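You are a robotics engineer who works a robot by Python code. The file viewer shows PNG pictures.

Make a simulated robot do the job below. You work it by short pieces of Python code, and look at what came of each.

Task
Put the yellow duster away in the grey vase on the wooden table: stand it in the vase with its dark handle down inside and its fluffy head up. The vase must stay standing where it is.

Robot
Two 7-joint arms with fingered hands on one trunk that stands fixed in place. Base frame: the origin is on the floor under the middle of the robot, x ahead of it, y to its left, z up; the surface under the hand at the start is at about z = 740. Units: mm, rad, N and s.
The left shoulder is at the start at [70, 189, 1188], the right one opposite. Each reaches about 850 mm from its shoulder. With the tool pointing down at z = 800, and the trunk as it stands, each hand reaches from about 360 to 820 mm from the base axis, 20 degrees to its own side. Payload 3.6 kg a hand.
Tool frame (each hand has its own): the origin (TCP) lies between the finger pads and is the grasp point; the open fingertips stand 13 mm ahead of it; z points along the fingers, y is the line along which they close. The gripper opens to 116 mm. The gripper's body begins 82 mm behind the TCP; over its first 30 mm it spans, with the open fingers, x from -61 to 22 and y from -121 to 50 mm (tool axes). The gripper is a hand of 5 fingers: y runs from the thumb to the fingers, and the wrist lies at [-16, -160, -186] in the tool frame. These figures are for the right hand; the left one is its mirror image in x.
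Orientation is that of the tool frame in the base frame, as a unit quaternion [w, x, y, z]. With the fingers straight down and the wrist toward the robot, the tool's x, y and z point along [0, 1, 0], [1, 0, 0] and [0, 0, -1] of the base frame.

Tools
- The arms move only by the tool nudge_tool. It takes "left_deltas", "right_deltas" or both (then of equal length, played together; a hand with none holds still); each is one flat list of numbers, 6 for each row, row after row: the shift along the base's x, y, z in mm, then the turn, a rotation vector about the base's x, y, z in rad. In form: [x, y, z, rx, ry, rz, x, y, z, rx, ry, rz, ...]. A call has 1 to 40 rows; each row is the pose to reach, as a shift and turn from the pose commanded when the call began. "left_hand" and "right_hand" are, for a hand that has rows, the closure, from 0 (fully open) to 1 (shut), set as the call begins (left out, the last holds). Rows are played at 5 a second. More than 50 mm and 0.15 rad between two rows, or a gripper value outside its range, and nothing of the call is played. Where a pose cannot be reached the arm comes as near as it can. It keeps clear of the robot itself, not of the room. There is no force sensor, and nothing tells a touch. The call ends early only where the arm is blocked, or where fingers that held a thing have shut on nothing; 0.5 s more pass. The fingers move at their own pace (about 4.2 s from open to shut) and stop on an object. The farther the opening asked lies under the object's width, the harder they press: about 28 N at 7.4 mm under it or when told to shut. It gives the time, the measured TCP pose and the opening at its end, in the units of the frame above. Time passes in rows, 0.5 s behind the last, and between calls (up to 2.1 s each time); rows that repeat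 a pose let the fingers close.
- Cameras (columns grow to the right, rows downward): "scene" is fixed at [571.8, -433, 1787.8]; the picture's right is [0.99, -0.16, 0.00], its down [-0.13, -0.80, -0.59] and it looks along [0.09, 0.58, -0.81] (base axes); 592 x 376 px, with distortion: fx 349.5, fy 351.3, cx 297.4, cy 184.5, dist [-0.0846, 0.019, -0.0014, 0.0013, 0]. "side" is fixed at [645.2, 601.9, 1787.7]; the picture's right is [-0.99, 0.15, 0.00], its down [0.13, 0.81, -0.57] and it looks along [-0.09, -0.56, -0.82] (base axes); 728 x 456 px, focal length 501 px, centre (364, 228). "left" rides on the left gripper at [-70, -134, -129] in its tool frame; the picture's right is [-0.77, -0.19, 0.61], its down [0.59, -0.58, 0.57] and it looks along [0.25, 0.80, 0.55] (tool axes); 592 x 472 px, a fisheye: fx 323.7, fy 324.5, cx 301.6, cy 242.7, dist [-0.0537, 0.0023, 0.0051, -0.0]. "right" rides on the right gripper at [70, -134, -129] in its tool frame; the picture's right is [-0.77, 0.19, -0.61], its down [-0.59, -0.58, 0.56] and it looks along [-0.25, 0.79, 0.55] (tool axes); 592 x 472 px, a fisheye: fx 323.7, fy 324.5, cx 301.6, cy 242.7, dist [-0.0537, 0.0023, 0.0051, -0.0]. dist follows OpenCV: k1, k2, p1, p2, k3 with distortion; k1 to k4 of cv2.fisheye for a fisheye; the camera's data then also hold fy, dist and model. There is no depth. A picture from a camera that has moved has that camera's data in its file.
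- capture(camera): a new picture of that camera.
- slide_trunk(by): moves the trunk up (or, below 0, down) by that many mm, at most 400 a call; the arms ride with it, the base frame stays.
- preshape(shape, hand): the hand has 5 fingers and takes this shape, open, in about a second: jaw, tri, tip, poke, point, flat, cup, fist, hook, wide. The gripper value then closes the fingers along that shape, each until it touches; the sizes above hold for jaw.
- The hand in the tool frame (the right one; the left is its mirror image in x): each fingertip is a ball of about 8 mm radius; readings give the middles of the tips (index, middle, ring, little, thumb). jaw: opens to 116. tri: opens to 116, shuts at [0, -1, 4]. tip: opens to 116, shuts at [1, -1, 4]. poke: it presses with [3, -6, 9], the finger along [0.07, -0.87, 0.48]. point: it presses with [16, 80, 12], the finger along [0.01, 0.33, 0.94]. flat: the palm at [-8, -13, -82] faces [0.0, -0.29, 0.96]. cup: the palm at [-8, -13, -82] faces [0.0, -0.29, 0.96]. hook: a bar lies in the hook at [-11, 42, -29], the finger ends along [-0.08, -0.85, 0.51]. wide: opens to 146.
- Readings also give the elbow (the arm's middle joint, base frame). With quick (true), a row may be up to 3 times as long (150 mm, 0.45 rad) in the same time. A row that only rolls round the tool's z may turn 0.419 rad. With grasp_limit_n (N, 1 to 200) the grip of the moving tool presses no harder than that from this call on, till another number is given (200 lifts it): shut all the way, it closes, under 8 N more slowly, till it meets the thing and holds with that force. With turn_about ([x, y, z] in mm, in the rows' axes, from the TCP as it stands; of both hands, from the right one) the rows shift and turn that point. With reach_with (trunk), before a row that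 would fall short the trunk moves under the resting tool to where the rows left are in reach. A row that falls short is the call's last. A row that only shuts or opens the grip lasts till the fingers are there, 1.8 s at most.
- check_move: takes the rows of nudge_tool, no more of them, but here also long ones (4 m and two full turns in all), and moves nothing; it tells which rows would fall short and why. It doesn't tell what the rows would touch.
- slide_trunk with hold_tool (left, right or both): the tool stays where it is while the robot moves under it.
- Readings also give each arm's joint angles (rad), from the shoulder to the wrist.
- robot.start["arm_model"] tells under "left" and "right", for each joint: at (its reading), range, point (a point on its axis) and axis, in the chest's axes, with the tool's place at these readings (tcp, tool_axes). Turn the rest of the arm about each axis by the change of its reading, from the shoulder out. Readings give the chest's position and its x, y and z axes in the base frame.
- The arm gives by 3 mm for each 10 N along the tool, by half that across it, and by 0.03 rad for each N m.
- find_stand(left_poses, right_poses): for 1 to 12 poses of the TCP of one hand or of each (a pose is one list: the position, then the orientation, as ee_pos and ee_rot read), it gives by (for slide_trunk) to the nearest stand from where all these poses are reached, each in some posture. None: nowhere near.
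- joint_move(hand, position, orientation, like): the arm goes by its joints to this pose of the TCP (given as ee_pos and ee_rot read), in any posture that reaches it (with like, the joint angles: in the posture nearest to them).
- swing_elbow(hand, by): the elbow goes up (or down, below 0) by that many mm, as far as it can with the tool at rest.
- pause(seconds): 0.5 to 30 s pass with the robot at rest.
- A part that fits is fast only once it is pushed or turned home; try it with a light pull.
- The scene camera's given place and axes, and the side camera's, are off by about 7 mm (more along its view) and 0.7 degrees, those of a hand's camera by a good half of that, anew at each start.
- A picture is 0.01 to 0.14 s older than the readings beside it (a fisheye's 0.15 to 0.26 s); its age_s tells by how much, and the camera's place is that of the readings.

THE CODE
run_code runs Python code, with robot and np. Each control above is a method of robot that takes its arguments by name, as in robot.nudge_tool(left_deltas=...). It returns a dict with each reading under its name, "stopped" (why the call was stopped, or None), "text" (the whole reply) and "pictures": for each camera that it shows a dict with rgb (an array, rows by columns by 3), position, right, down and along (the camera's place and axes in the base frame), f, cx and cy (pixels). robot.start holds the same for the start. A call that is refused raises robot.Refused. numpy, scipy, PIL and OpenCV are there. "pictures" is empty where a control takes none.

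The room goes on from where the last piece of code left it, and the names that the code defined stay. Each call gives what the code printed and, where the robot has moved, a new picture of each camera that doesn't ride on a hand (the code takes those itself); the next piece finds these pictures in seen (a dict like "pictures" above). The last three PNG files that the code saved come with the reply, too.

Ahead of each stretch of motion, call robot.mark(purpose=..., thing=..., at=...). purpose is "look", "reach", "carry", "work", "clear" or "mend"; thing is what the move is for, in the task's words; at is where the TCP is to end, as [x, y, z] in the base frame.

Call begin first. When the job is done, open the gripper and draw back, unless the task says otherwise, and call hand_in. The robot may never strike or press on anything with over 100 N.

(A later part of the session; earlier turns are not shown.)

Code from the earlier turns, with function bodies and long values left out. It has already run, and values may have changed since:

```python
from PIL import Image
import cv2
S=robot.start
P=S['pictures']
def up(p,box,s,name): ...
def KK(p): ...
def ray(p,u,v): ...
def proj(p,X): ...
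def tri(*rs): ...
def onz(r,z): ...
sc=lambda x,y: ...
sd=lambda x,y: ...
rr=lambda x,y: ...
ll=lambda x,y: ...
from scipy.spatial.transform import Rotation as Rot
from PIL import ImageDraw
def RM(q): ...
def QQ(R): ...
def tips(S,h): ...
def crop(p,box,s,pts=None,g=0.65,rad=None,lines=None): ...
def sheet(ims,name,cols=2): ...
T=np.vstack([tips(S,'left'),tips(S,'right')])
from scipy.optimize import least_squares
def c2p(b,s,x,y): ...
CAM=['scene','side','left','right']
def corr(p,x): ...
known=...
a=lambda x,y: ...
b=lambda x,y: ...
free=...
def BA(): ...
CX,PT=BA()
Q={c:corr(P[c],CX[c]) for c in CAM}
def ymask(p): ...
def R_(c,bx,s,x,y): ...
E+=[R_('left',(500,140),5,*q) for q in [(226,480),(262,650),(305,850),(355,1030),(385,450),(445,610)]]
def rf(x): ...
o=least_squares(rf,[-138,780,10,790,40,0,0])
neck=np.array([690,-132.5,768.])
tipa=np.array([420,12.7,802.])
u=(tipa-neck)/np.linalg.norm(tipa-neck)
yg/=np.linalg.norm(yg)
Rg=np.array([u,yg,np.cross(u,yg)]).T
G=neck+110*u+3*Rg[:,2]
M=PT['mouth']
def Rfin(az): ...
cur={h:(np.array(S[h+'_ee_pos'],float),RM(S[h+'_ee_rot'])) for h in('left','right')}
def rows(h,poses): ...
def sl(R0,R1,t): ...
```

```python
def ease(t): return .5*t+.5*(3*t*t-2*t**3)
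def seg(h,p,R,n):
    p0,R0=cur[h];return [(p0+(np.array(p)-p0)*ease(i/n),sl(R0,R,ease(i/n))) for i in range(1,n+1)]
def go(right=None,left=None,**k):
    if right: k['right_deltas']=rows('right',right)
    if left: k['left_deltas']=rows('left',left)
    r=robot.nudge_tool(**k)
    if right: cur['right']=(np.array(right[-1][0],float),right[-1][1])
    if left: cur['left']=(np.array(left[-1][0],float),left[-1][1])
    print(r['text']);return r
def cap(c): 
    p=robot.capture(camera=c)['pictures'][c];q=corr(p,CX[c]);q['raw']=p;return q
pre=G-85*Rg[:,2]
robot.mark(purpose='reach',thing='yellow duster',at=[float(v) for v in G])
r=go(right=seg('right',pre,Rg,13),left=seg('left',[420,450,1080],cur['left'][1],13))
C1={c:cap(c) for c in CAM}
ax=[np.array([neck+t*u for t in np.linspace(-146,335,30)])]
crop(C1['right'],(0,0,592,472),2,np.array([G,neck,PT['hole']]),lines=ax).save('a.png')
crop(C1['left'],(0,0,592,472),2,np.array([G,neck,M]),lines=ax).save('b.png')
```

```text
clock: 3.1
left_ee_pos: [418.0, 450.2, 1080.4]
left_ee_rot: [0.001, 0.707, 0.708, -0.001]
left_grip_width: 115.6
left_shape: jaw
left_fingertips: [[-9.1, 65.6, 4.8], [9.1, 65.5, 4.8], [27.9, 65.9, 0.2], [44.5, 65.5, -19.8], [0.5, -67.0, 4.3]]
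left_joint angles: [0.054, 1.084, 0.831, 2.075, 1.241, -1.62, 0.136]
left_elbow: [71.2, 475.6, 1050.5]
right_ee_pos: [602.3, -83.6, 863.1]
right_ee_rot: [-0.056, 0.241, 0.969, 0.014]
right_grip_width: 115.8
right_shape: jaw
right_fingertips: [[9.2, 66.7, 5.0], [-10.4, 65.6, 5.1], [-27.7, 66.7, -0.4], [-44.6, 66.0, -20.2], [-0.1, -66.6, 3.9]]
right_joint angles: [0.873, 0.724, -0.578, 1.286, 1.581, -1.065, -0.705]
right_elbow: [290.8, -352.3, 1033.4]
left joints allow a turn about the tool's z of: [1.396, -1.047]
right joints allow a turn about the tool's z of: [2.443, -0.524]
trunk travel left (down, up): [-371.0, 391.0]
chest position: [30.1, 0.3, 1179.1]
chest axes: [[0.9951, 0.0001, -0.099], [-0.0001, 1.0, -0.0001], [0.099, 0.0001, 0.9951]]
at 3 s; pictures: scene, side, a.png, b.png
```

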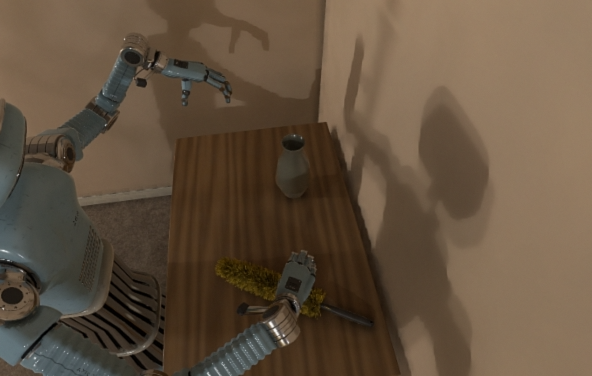

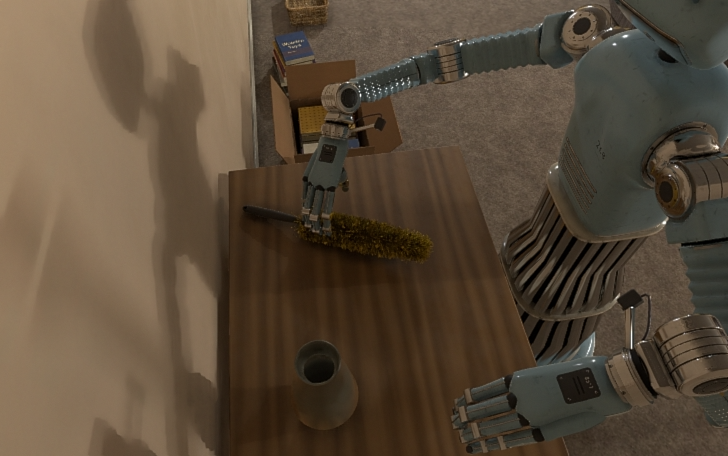

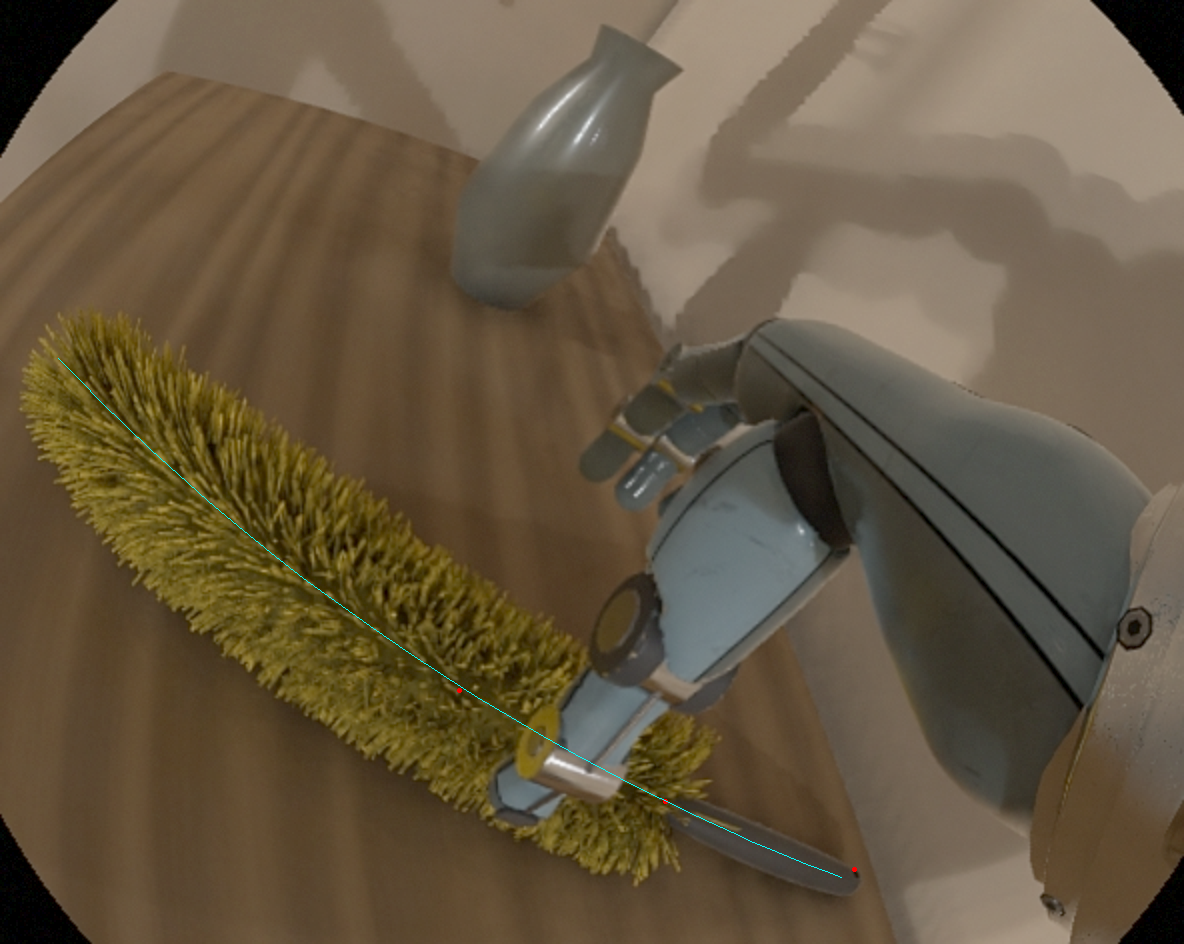

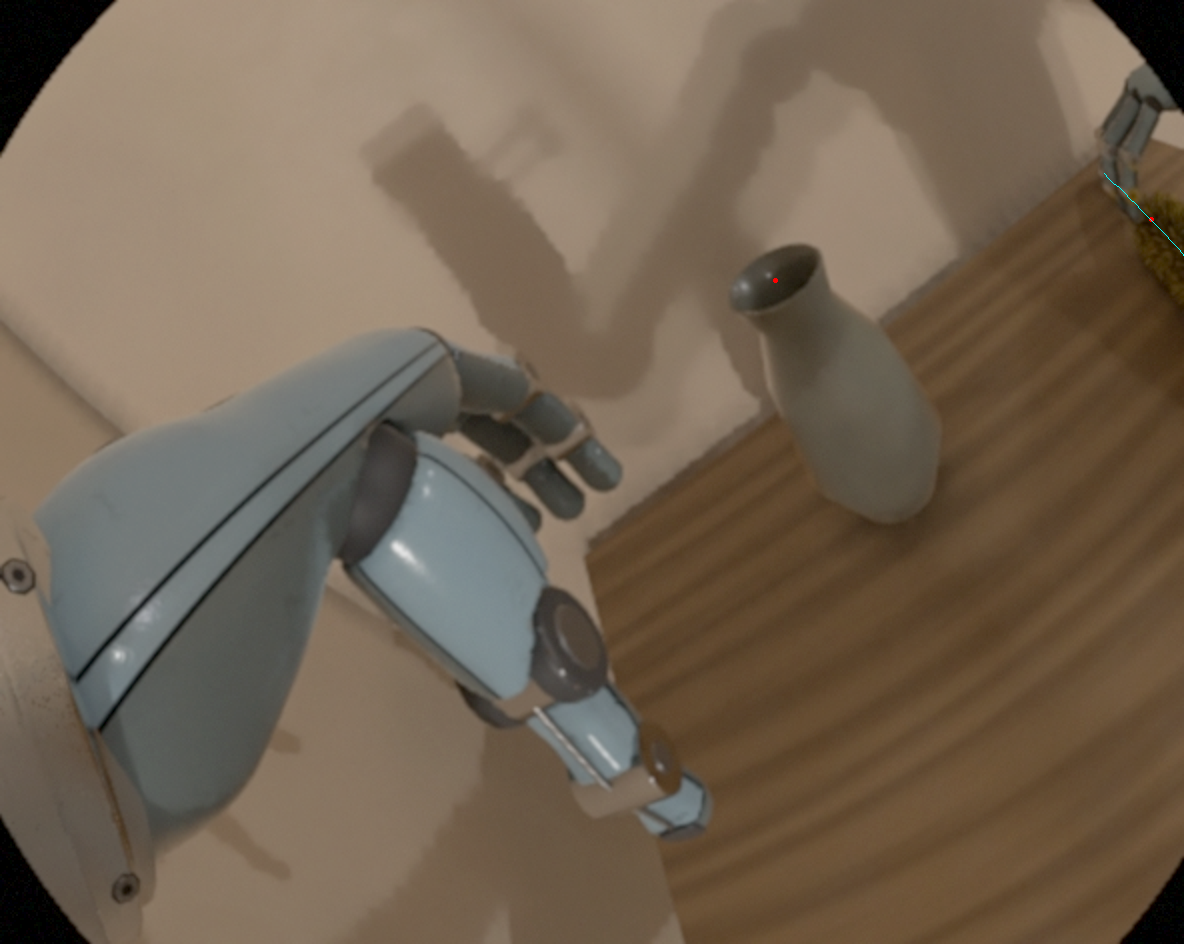

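```python
r=go(right=seg('right',G+[0,0,-1.5],Rg,5))
r=go(right=[cur['right']]*3,right_hand=1.0)
C2={c:cap(c) for c in CAM}
crop(C2['right'],(0,0,592,472),2,np.array([G,neck,PT['hole']]),lines=ax).save('a.png')
sheet([crop(C2['side'],(230,150,450,290),4),crop(C2['scene'],(200,240,390,350),5)],'b.png',1)
```

```text
clock: 4.6
left_ee_pos: [418.2, 450.5, 1080.1]
left_ee_rot: [0.001, 0.706, 0.708, -0.001]
left_grip_width: 115.6
left_shape: jaw
left_fingertips: [[-9.1, 65.6, 4.8], [9.1, 65.5, 4.8], [27.9, 65.9, 0.2], [44.5, 65.5, -19.8], [0.5, -67.0, 4.3]]
left_joint angles: [0.054, 1.084, 0.829, 2.075, 1.239, -1.62, 0.136]
left_elbow: [71.2, 475.6, 1050.5]
right_ee_pos: [593.7, -79.8, 775.8]
right_ee_rot: [-0.055, 0.242, 0.969, 0.012]
right_grip_width: 115.8
right_shape: jaw
right_fingertips: [[9.2, 66.7, 5.0], [-10.4, 65.6, 5.1], [-27.7, 66.7, -0.4], [-44.6, 66.0, -20.2], [-0.1, -66.6, 3.9]]
right_joint angles: [0.785, 0.616, -0.59, 1.14, 1.564, -0.974, -0.887]
right_elbow: [276.1, -327.1, 996.8]
right joints allow a turn about the tool's z of: [2.443, -0.349]
trunk travel left (down, up): [-371.0, 391.0]
chest position: [30.1, 0.4, 1179.1]
chest axes: [[0.9951, 0.0, -0.099], [0.0, 1.0, -0.0002], [0.099, 0.0002, 0.9951]]
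clock: 7.1
left_ee_pos: [418.3, 450.5, 1080.0]
left_ee_rot: [0.001, 0.706, 0.708, -0.001]
left_grip_width: 115.6
left_shape: jaw
left_fingertips: [[-9.1, 65.6, 4.8], [9.1, 65.5, 4.8], [27.9, 65.9, 0.2], [44.5, 65.5, -19.8], [0.5, -67.0, 4.3]]
left_joint angles: [0.054, 1.084, 0.829, 2.075, 1.239, -1.62, 0.136]
left_elbow: [71.2, 475.6, 1050.5]
right_ee_pos: [593.8, -79.9, 776.0]
right_ee_rot: [-0.055, 0.242, 0.969, 0.012]
right_grip_width: 72.2
right_shape: jaw
right_fingertips: [[8.1, 43.6, 4.5], [-10.0, 43.2, 5.0], [-28.1, 44.1, -0.6], [-44.2, 40.1, -17.2], [1.3, -42.9, 5.8]]
right_joint angles: [0.785, 0.616, -0.592, 1.14, 1.564, -0.974, -0.885]
right_elbow: [276.1, -327.1, 996.8]
right joints allow a turn about the tool's z of: [2.443, -0.349]
trunk travel left (down, up): [-371.0, 391.0]
chest position: [30.2, 0.5, 1179.1]
chest axes: [[0.9951, 0.0, -0.0991], [0.0, 1.0, -0.0002], [0.0991, 0.0002, 0.9951]]
at 7 s; pictures: scene, side, a.png, b.png
```

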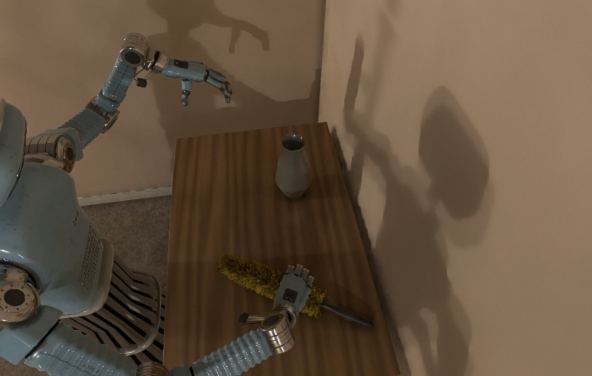

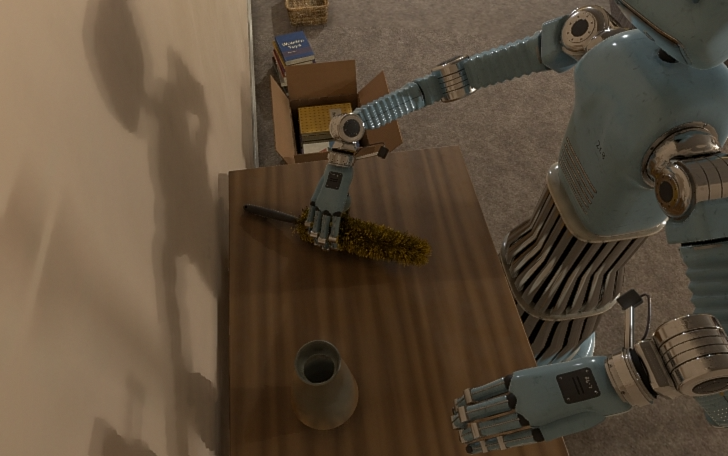

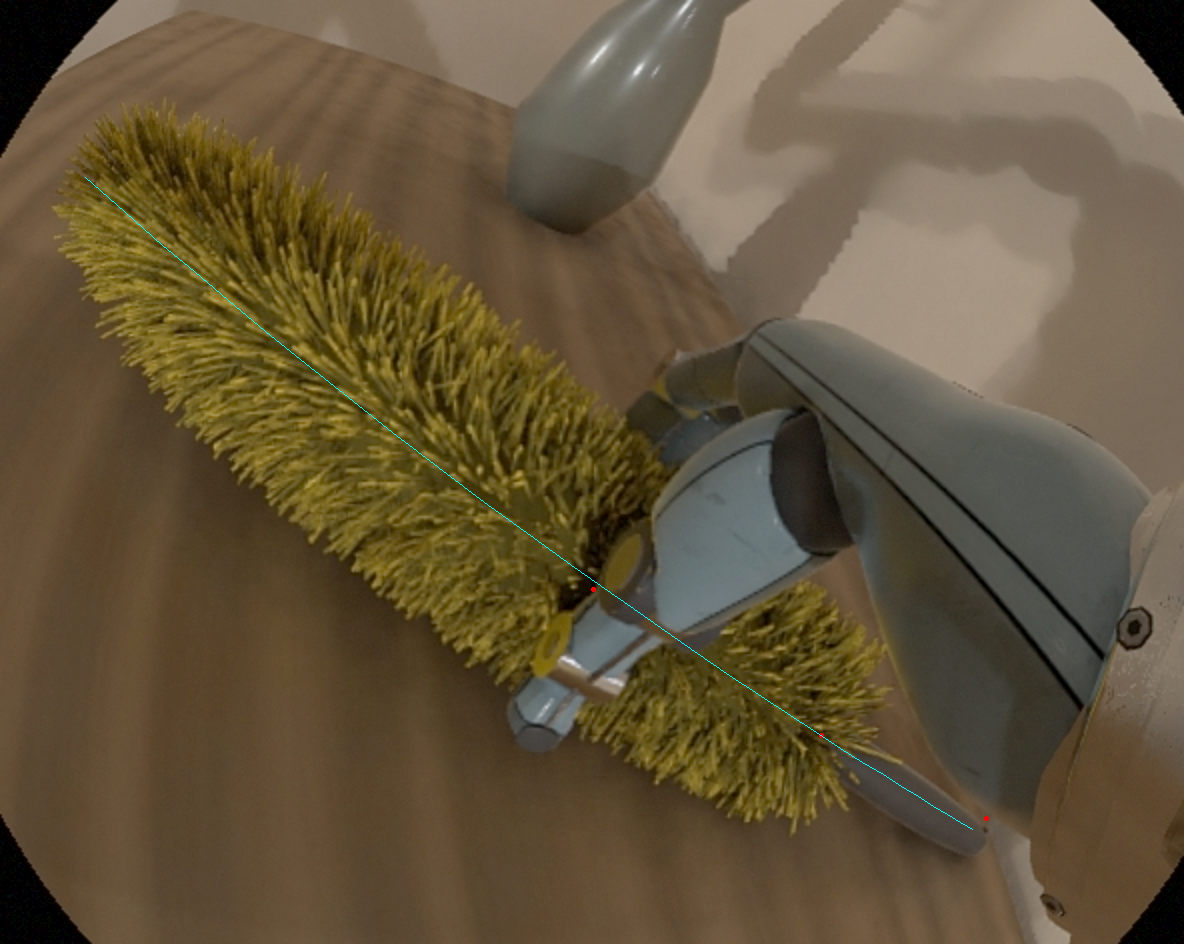

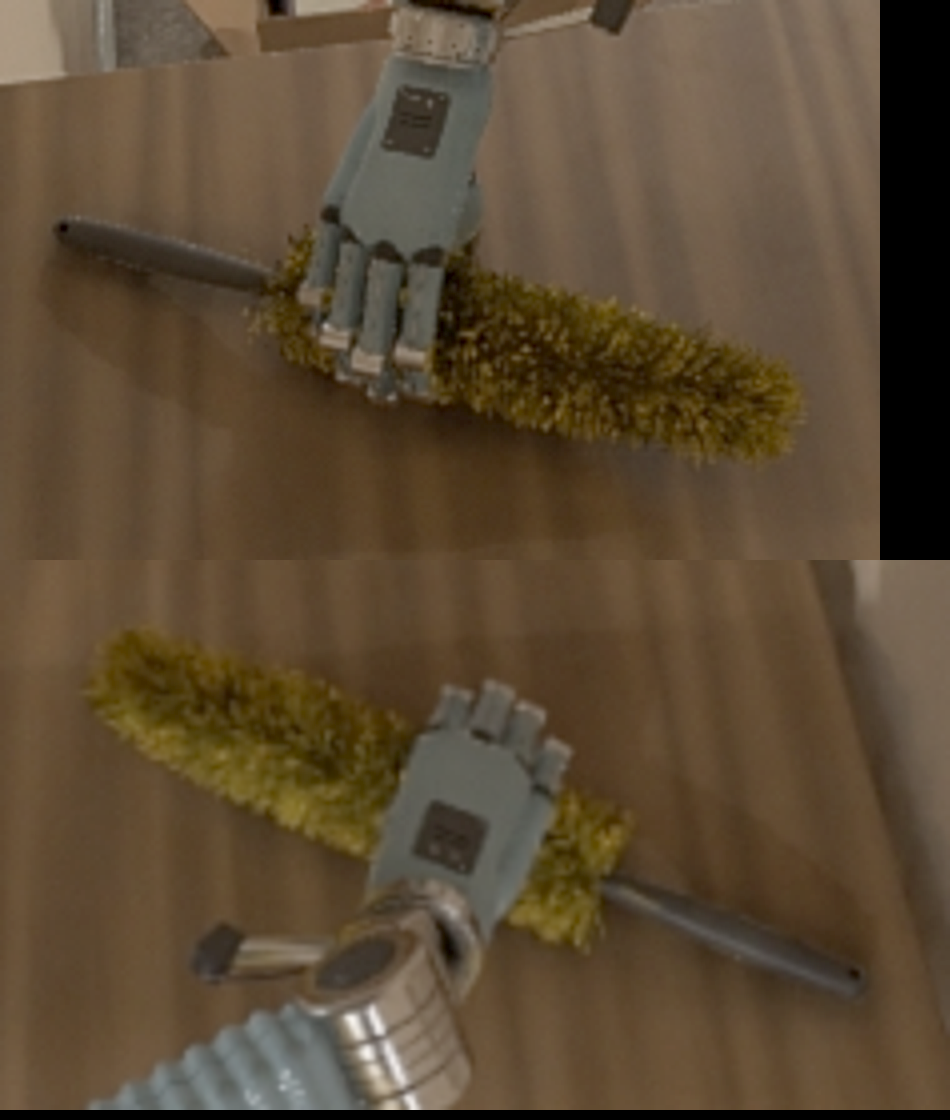

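```python
Rf=Rfin(-0.1)
p0=cur['right'][0];p3=np.array([M[0],M[1],1290.])
p1=p0+[0,0,300];p2=np.array([620,40,1330.])
tt=np.linspace(0,1,400)[:,None]
B=(1-tt)**3*p0+3*(1-tt)**2*tt*p1+3*(1-tt)*tt**2*p2+tt**3*p3
sa=np.r_[0,np.cumsum(np.linalg.norm(np.diff(B,axis=0),axis=1))]
N=26;path=[]
for i in range(1,N+1):
    s=ease(i/N)*sa[-1]
    p=np.array([np.interp(s,sa,B[:,k]) for k in range(3)])
    R=sl(Rg,Rf,ease(np.clip((s-40)/(sa[-1]*.85-40),0,1)))
    path.append((p,R));print(i,p.round(),(p-262*R[:,0]).round(),(p+230*R[:,0]).round(),(p+R@[-16,-160,-186]).round())
print(robot.check_move(right_deltas=rows('right',path))['text'])
```

```text
1 [593. -80. 792.] [ 823. -204.  763.] [392.  28. 817.] [ 550. -239.  975.]
2 [594. -80. 811.] [ 823. -203.  782.] [392.  28. 836.] [ 550. -238.  994.]
3 [594. -79. 833.] [ 821. -205.  799.] [394.  32. 863.] [ 550. -240. 1013.]
4 [594. -77. 857.] [ 817. -208.  815.] [398.  37. 895.] [ 549. -244. 1033.]
5 [595. -75. 884.] [ 812. -210.  830.] [403.  44. 932.] [ 549. -248. 1053.]
6 [595. -71. 913.] [ 806. -212.  845.] [411.  52. 973.] [ 547. -252. 1073.]
7 [596. -67. 943.] [ 798. -211.  858.] [ 420.   60. 1018.] [ 545. -255. 1093.]
8 [598. -60. 975.] [ 787. -208.  871.] [ 431.   69. 1067.] [ 542. -257. 1112.]
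9 [ 599.  -53. 1008.] [ 775. -202.  882.] [ 446.   78. 1118.] [ 538. -256. 1130.]
10 [ 602.  -43. 1041.] [ 760. -190.  894.] [ 462.   87. 1170.] [ 532. -253. 1147.]
11 [ 604.  -31. 1074.] [ 745. -173.  905.] [ 480.   94. 1223.] [ 525. -246. 1164.]
12 [ 607.  -16. 1107.] [ 728. -150.  917.] [ 501.  101. 1274.] [ 517. -233. 1179.]
13 [ 610.    0. 1139.] [ 712. -121.  930.] [ 522.  106. 1322.] [ 508. -216. 1194.]
14 [ 614.   20. 1169.] [696. -86. 944.] [ 543.  112. 1367.] [ 500. -194. 1209.]
15 [ 619.   42. 1197.] [682. -46. 959.] [ 563.  119. 1406.] [ 492. -167. 1223.]
16 [ 624.   66. 1222.] [671.  -4. 974.] [ 583.  128. 1440.] [ 485. -136. 1236.]
17 [ 629.   93. 1243.] [662.  41. 989.] [ 601.  138. 1467.] [ 479. -102. 1247.]
18 [ 635.  121. 1261.] [ 656.   86. 1002.] [ 617.  152. 1488.] [ 475.  -66. 1257.]
19 [ 641.  150. 1274.] [ 652.  129. 1014.] [ 630.  168. 1504.] [ 473.  -30. 1265.]
20 [ 646.  178. 1284.] [ 651.  170. 1022.] [ 642.  186. 1514.] [ 473.    5. 1270.]
21 [ 652.  206. 1290.] [ 652.  206. 1028.] [ 652.  206. 1520.] [ 474.   37. 1274.]
22 [ 657.  232. 1293.] [ 657.  232. 1031.] [ 657.  232. 1523.] [ 479.   63. 1277.]
23 [ 662.  257. 1294.] [ 662.  257. 1032.] [ 662.  257. 1524.] [ 484.   87. 1278.]
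24 [ 666.  278. 1294.] [ 666.  278. 1032.] [ 666.  278. 1524.] [ 488.  109. 1278.]
25 [ 669.  297. 1292.] [ 669.  297. 1030.] [ 669.  297. 1522.] [ 492.  128. 1276.]
26 [ 672.  313. 1290.] [ 672.  313. 1028.] [ 672.  313. 1520.] [ 495.  144. 1274.]
every row is in reach
right fingertips at the last pose, as now bent (base frame): [[716.0, 313.0, 1299.0], [716.0, 313.0, 1281.0], [716.0, 308.0, 1263.0], [711.0, 292.0, 1247.0], [630.0, 323.0, 1292.0]]
at 7 s; pictures: scene, side
```

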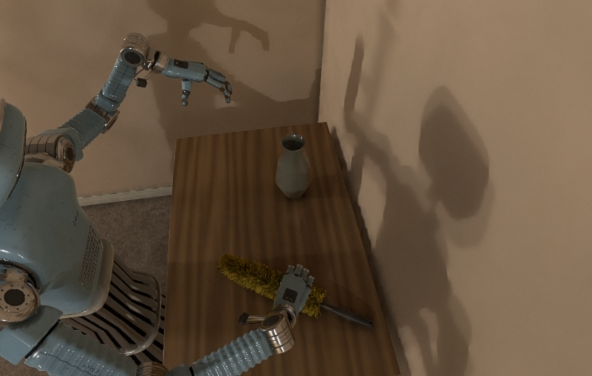

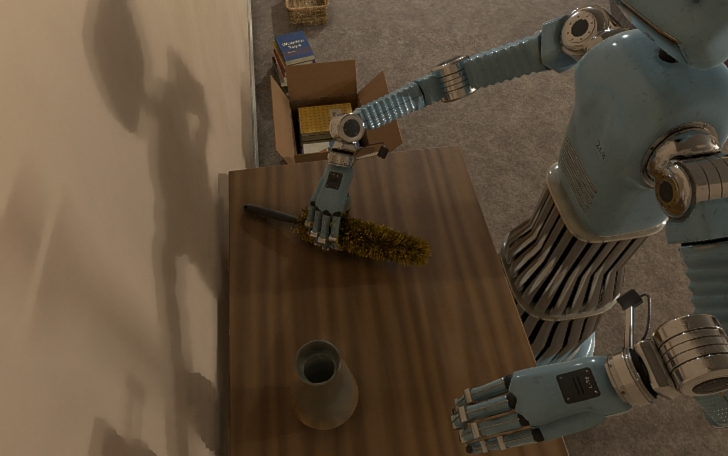

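```python
robot.mark(purpose='carry',thing='yellow duster',at=[float(M[0]),float(M[1]),1095.])
r=go(right=path)
C3={c:cap(c) for c in CAM}
def axis(r):
    p=np.array(r['right_ee_pos']);R=RM(r['right_ee_rot']);return [np.array([p+t*R[:,0] for t in np.linspace(-260,225,30)])]
crop(C3['right'],(0,0,592,472),2,np.array([M]),lines=axis(r)).save('a.png')
crop(C3['left'],(200,0,520,280),4,np.array([M]),lines=axis(r)).save('b.png')
sheet([crop(C3['side'],(230,290,410,456),4,np.array([M]),lines=axis(r)),crop(C3['scene'],(220,0,380,210),4,np.array([M]),lines=axis(r))],'c.png',2)
```

```text
clock: 12.8
left_ee_pos: [418.4, 450.7, 1079.9]
left_ee_rot: [0.001, 0.706, 0.708, -0.001]
left_grip_width: 115.6
left_shape: jaw
left_fingertips: [[-9.1, 65.6, 4.8], [9.1, 65.5, 4.8], [27.9, 65.9, 0.2], [44.5, 65.5, -19.8], [0.5, -67.0, 4.3]]
left_joint angles: [0.054, 1.084, 0.829, 2.075, 1.239, -1.62, 0.136]
left_elbow: [71.2, 475.6, 1050.5]
right_ee_pos: [673.2, 313.0, 1290.6]
right_ee_rot: [-0.475, 0.522, 0.477, 0.524]
right_grip_width: 71.4
right_shape: jaw
right_fingertips: [[8.1, 43.6, 4.5], [-10.0, 43.2, 5.0], [-28.1, 44.1, -0.6], [-43.9, 39.3, -15.9], [-1.2, -44.1, 4.2]]
right_joint angles: [1.55, 0.028, -0.62, 1.096, 0.152, -0.686, 2.313]
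right_elbow: [364.4, -87.0, 1152.1]
right joints allow a turn about the tool's z of: [0.698, -0.349]
trunk travel left (down, up): [-371.0, 391.0]
chest position: [30.5, 0.7, 1178.8]
chest axes: [[0.995, 0.0001, -0.0995], [-0.0001, 1.0, -0.0004], [0.0995, 0.0004, 0.995]]
at 13 s; pictures: scene, side, a.png, b.png, c.png
```

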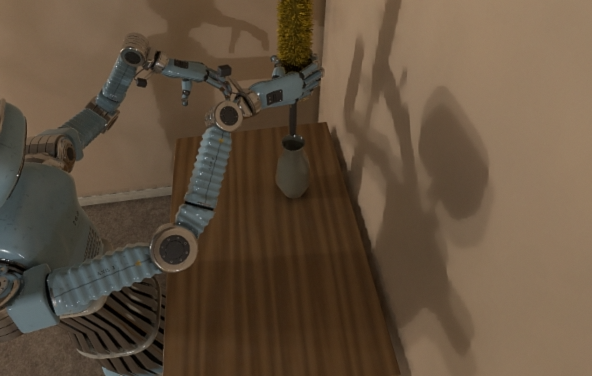

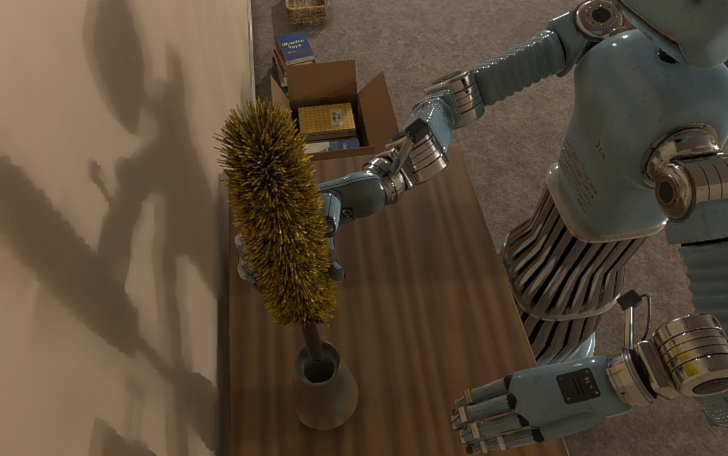

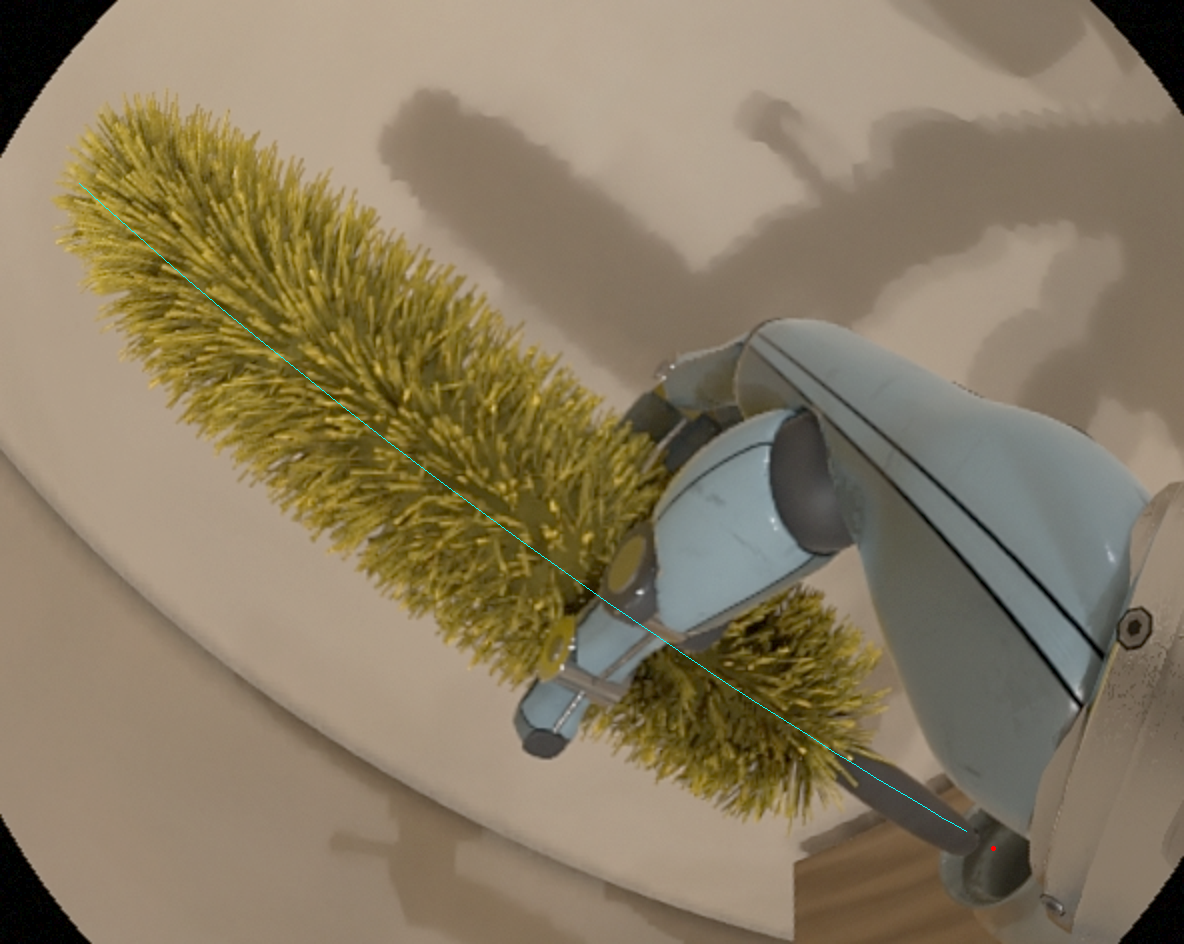

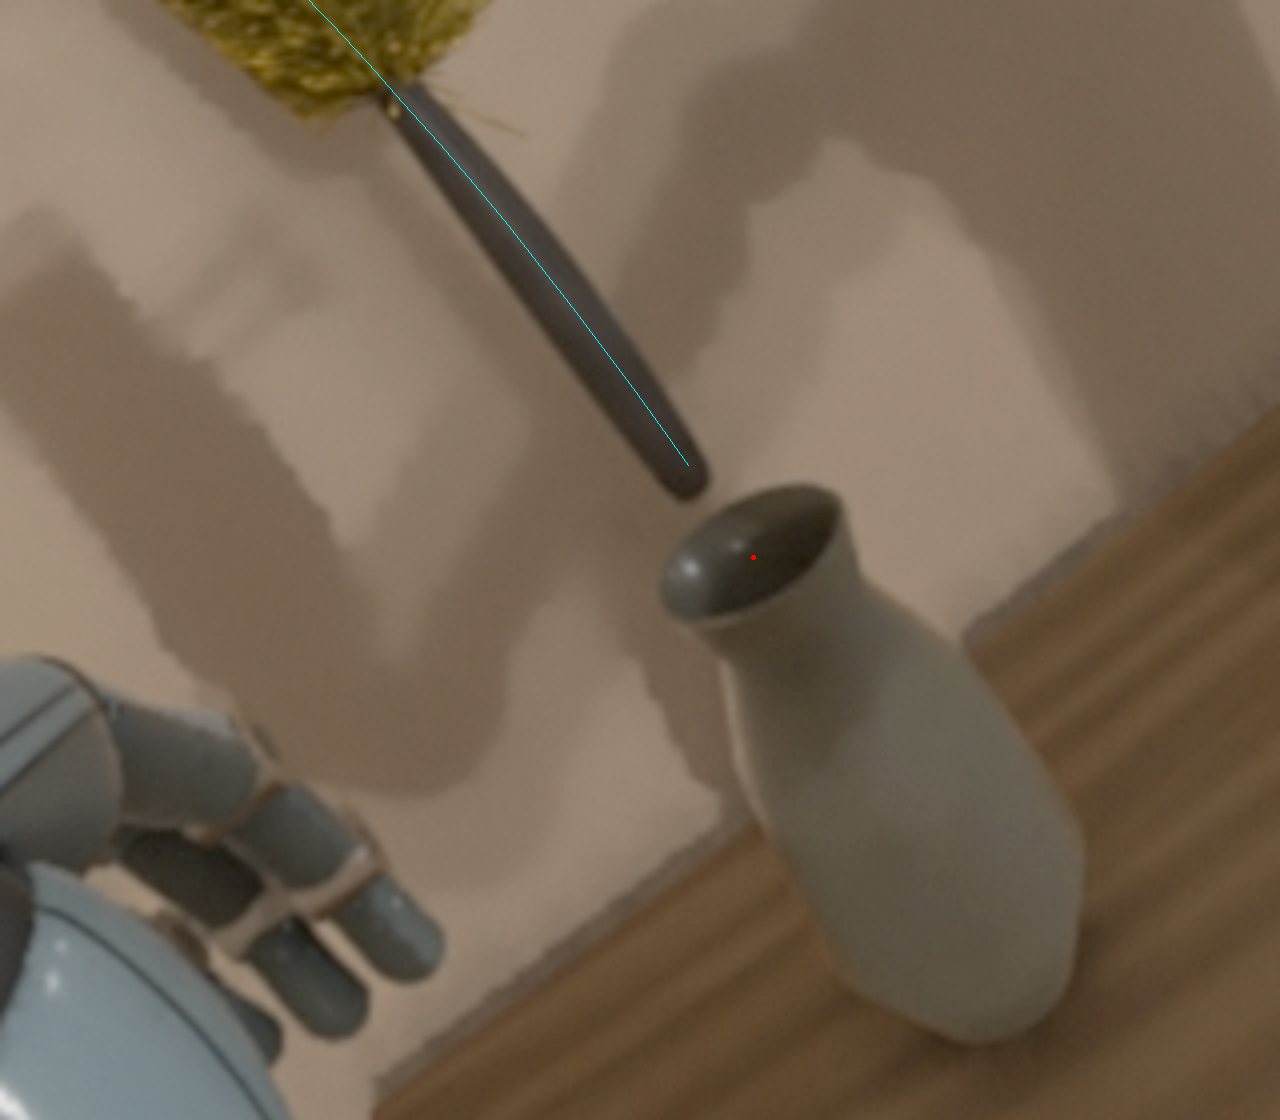

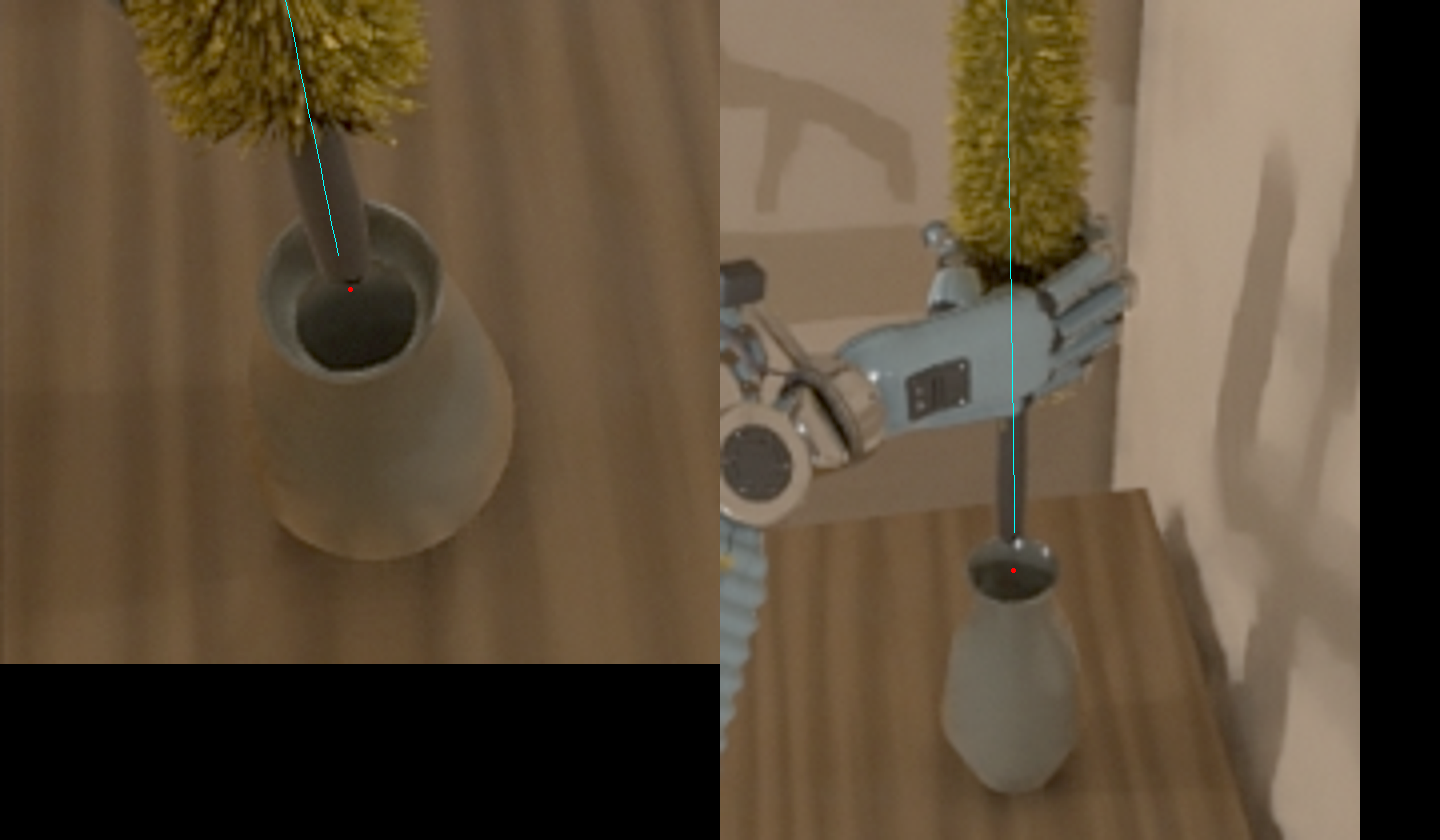

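```python
def R3(c,bx,s,x,y): return ray(C3[c],*c2p(bx,s,x,y))
He=tri(R3('left',(200,0),4,686,478),R3('side',(230,290),4,345,263),R3('scene',(220,0),4,292,534),R3('right',(0,0),2,960,840)));print('end',He)
Mo=tri(R3('left',(200,0),4,752,556),R3('side',(230,290),4,351,291),R3('scene',(220,0),4,293,570),ray(C1['right'],*c2p((0,0),2,642.5,46.5))));print('mouth',Mo)
obs=[R3('left',(200,0),4,686,478),R3('left',(200,0),4,405,97),R3('left',(200,0),4,548,280),R3('side',(230,290),4,345,263),R3('side',(230,290),4,321,150),R3('scene',(220,0),4,292,534),R3('scene',(220,0),4,293,430),R3('scene',(220,0),4,299,150),R3('scene',(220,0),4,303,30),R3('right',(0,0),2,960,840),R3('right',(0,0),2,855,773),R3('right',(0,0),2,190,240),R3('right',(0,0),2,410,425),ray(C3['side'],261,150),ray(C3['side'],275,210)]
def rf(x):
    A=np.array([x[0],x[1],1030]);B=np.array([x[2],x[3],1430]);u=(B-A)/np.linalg.norm(B-A)
    return [(o-A)@np.cross(u,d)/np.linalg.norm(np.cross(u,d)) for o,d in obs]
o=least_squares(rf,[672,313,672,313]);print(o.x,o.fun.round(1))
A_=np.array([o.x[0],o.x[1],1030]);ud=np.array([o.x[2],o.x[3],1430])-A_;ud/=np.linalg.norm(ud)
for q in [(400,88),(305,122),(485,10)]: print(tri((A_,ud),R3('left',(200,0),4,*q)))
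```

```text
Traceback (most recent call last):
  File "code11", line 3
    He=tri(R3('left',(200,0),4,686,478),R3('side',(230,290),4,345,263),R3('scene',(220,0),4,292,534),R3('right',(0,0),2,960,840)));print('end',He)
                                                                                                                                 ^
SyntaxError: unmatched ')'
at 13 s; pictures: none, as the robot has not moved
```

```python
def R3(c,bx,s,x,y): return ray(C3[c],*c2p(bx,s,x,y))
He=tri(R3('left',(200,0),4,686,478),R3('side',(230,290),4,345,263),R3('scene',(220,0),4,292,534),R3('right',(0,0),2,960,840));print('end',He)
Mo=tri(R3('left',(200,0),4,752,556),R3('side',(230,290),4,351,291),R3('scene',(220,0),4,293,570),ray(C1['right'],*c2p((0,0),2,642.5,46.5)));print('mouth',Mo)
obs=[R3('left',(200,0),4,686,478),R3('left',(200,0),4,405,97),R3('left',(200,0),4,548,280),R3('side',(230,290),4,345,263),R3('side',(230,290),4,321,150),R3('scene',(220,0),4,292,534),R3('scene',(220,0),4,293,430),R3('scene',(220,0),4,299,150),R3('scene',(220,0),4,303,30),R3('right',(0,0),2,960,840),R3('right',(0,0),2,855,773),R3('right',(0,0),2,190,240),R3('right',(0,0),2,410,425),ray(C3['side'],261,150),ray(C3['side'],275,210)]
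def rf(x):
    A=np.array([x[0],x[1],1030]);B=np.array([x[2],x[3],1430]);u=(B-A)/np.linalg.norm(B-A)
    return [(o-A)@np.cross(u,d)/np.linalg.norm(np.cross(u,d)) for o,d in obs]
o=least_squares(rf,[672,313,672,313]);print(o.x,o.fun.round(1))
A_=np.array([o.x[0],o.x[1],1030]);ud=np.array([o.x[2],o.x[3],1430])-A_;ud/=np.linalg.norm(ud)
for q in [(400,88),(305,122),(485,10)]: print(tri((A_,ud),R3('left',(200,0),4,*q)))
```

```text
end (array([ 672.178,  316.497, 1028.378]), [np.float64(0.2138808439191895), np.float64(0.7856805260118562), np.float64(1.535029726126671), np.float64(1.951282387585867)])
mouth (array([672.097, 313.115, 990.406]), [np.float64(0.36372961786723096), np.float64(0.3488712043348254), np.float64(0.3920298598109341), np.float64(0.6122120215600751)])
[671.083 316.533 681.009 307.641] [ 0.1 -1.8 -0.8  0.9 -1.4 -1.5 -0.3  0.6  0.1  0.9  2.2  0.6 -0.7 -0.2
  1.8]
(array([ 674.722,  311.877, 1185.648]), [np.float64(1.2157414964860673), np.float64(1.215741496485923)])
(array([ 676.604,  325.632, 1194.061]), [np.float64(12.826100202383564), np.float64(12.82610020238357)])
(array([ 670.068,  295.025, 1191.715]), [np.float64(18.60312546697759), np.float64(18.603125466977307)])
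at 13 s; pictures: none, as the robot has not moved
```

```python
M=Mo[0]
pm=np.array(r['right_ee_pos']);pc,Rc=cur['right']
nk=A_+ud*(1186-1030)/ud[2]
dR=Rot.from_rotvec(np.cross(ud,[0,0,1])).as_matrix()
Rn=dR@Rc
def tcp_for(zneck): return np.array([M[0],M[1],zneck])-dR@(nk-pm)+(pc-pm)
print(tcp_for(1186),tcp_for(992))
ps=[((pc+tcp_for(1168))/2,sl(Rc,Rn,.5))]+[(tcp_for(z),Rn) for z in (1163,1146,1126,1104,1082,1060,1040,1023,1010,1000,992)]
r=go(right=ps)
C4={c:cap(c) for c in CAM}
def show(C):
    crop(C['right'],(0,0,592,472),2,np.array([M])).save('a.png')
    crop(C['left'],(200,0,520,280),4,np.array([M])).save('b.png')
    sheet([crop(C['side'],(230,200,410,456),4,np.array([M])),crop(C['scene'],(220,0,380,210),4,np.array([M]))],'c.png',2)
show(C4)
```

```text
[ 666.989  314.974 1289.9  ] [ 666.989  314.974 1095.9  ]
clock: 15.7
left_ee_pos: [419.6, 450.0, 1079.3]
left_ee_rot: [0.001, 0.707, 0.708, -0.001]
left_grip_width: 115.6
left_shape: jaw
left_fingertips: [[-9.1, 65.6, 4.8], [9.1, 65.5, 4.8], [27.9, 65.9, 0.2], [44.5, 65.5, -19.8], [0.5, -67.0, 4.3]]
left_joint angles: [0.056, 1.086, 0.831, 2.075, 1.241, -1.621, 0.136]
left_elbow: [71.8, 478.3, 1048.8]
right_ee_pos: [667.2, 316.3, 1096.2]
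right_ee_rot: [-0.463, 0.523, 0.485, 0.527]
right_grip_width: 71.4
right_shape: jaw
right_fingertips: [[9.0, 42.3, 4.7], [-10.0, 43.2, 5.0], [-28.1, 44.1, -0.6], [-43.9, 39.3, -15.9], [-0.4, -44.5, 4.8]]
right_joint angles: [1.22, -0.026, -0.826, 1.066, -0.4, -0.482, 2.73]
right_elbow: [335.8, -95.8, 1046.6]
right joints allow a turn about the tool's z of: [1.222, 0.0]
trunk travel left (down, up): [-371.0, 391.0]
chest position: [29.8, 0.4, 1176.8]
chest axes: [[0.995, -0.0001, -0.0999], [0.0, 1.0, -0.0006], [0.0999, 0.0006, 0.995]]
at 16 s; pictures: scene, side, a.png, b.png, c.png
```

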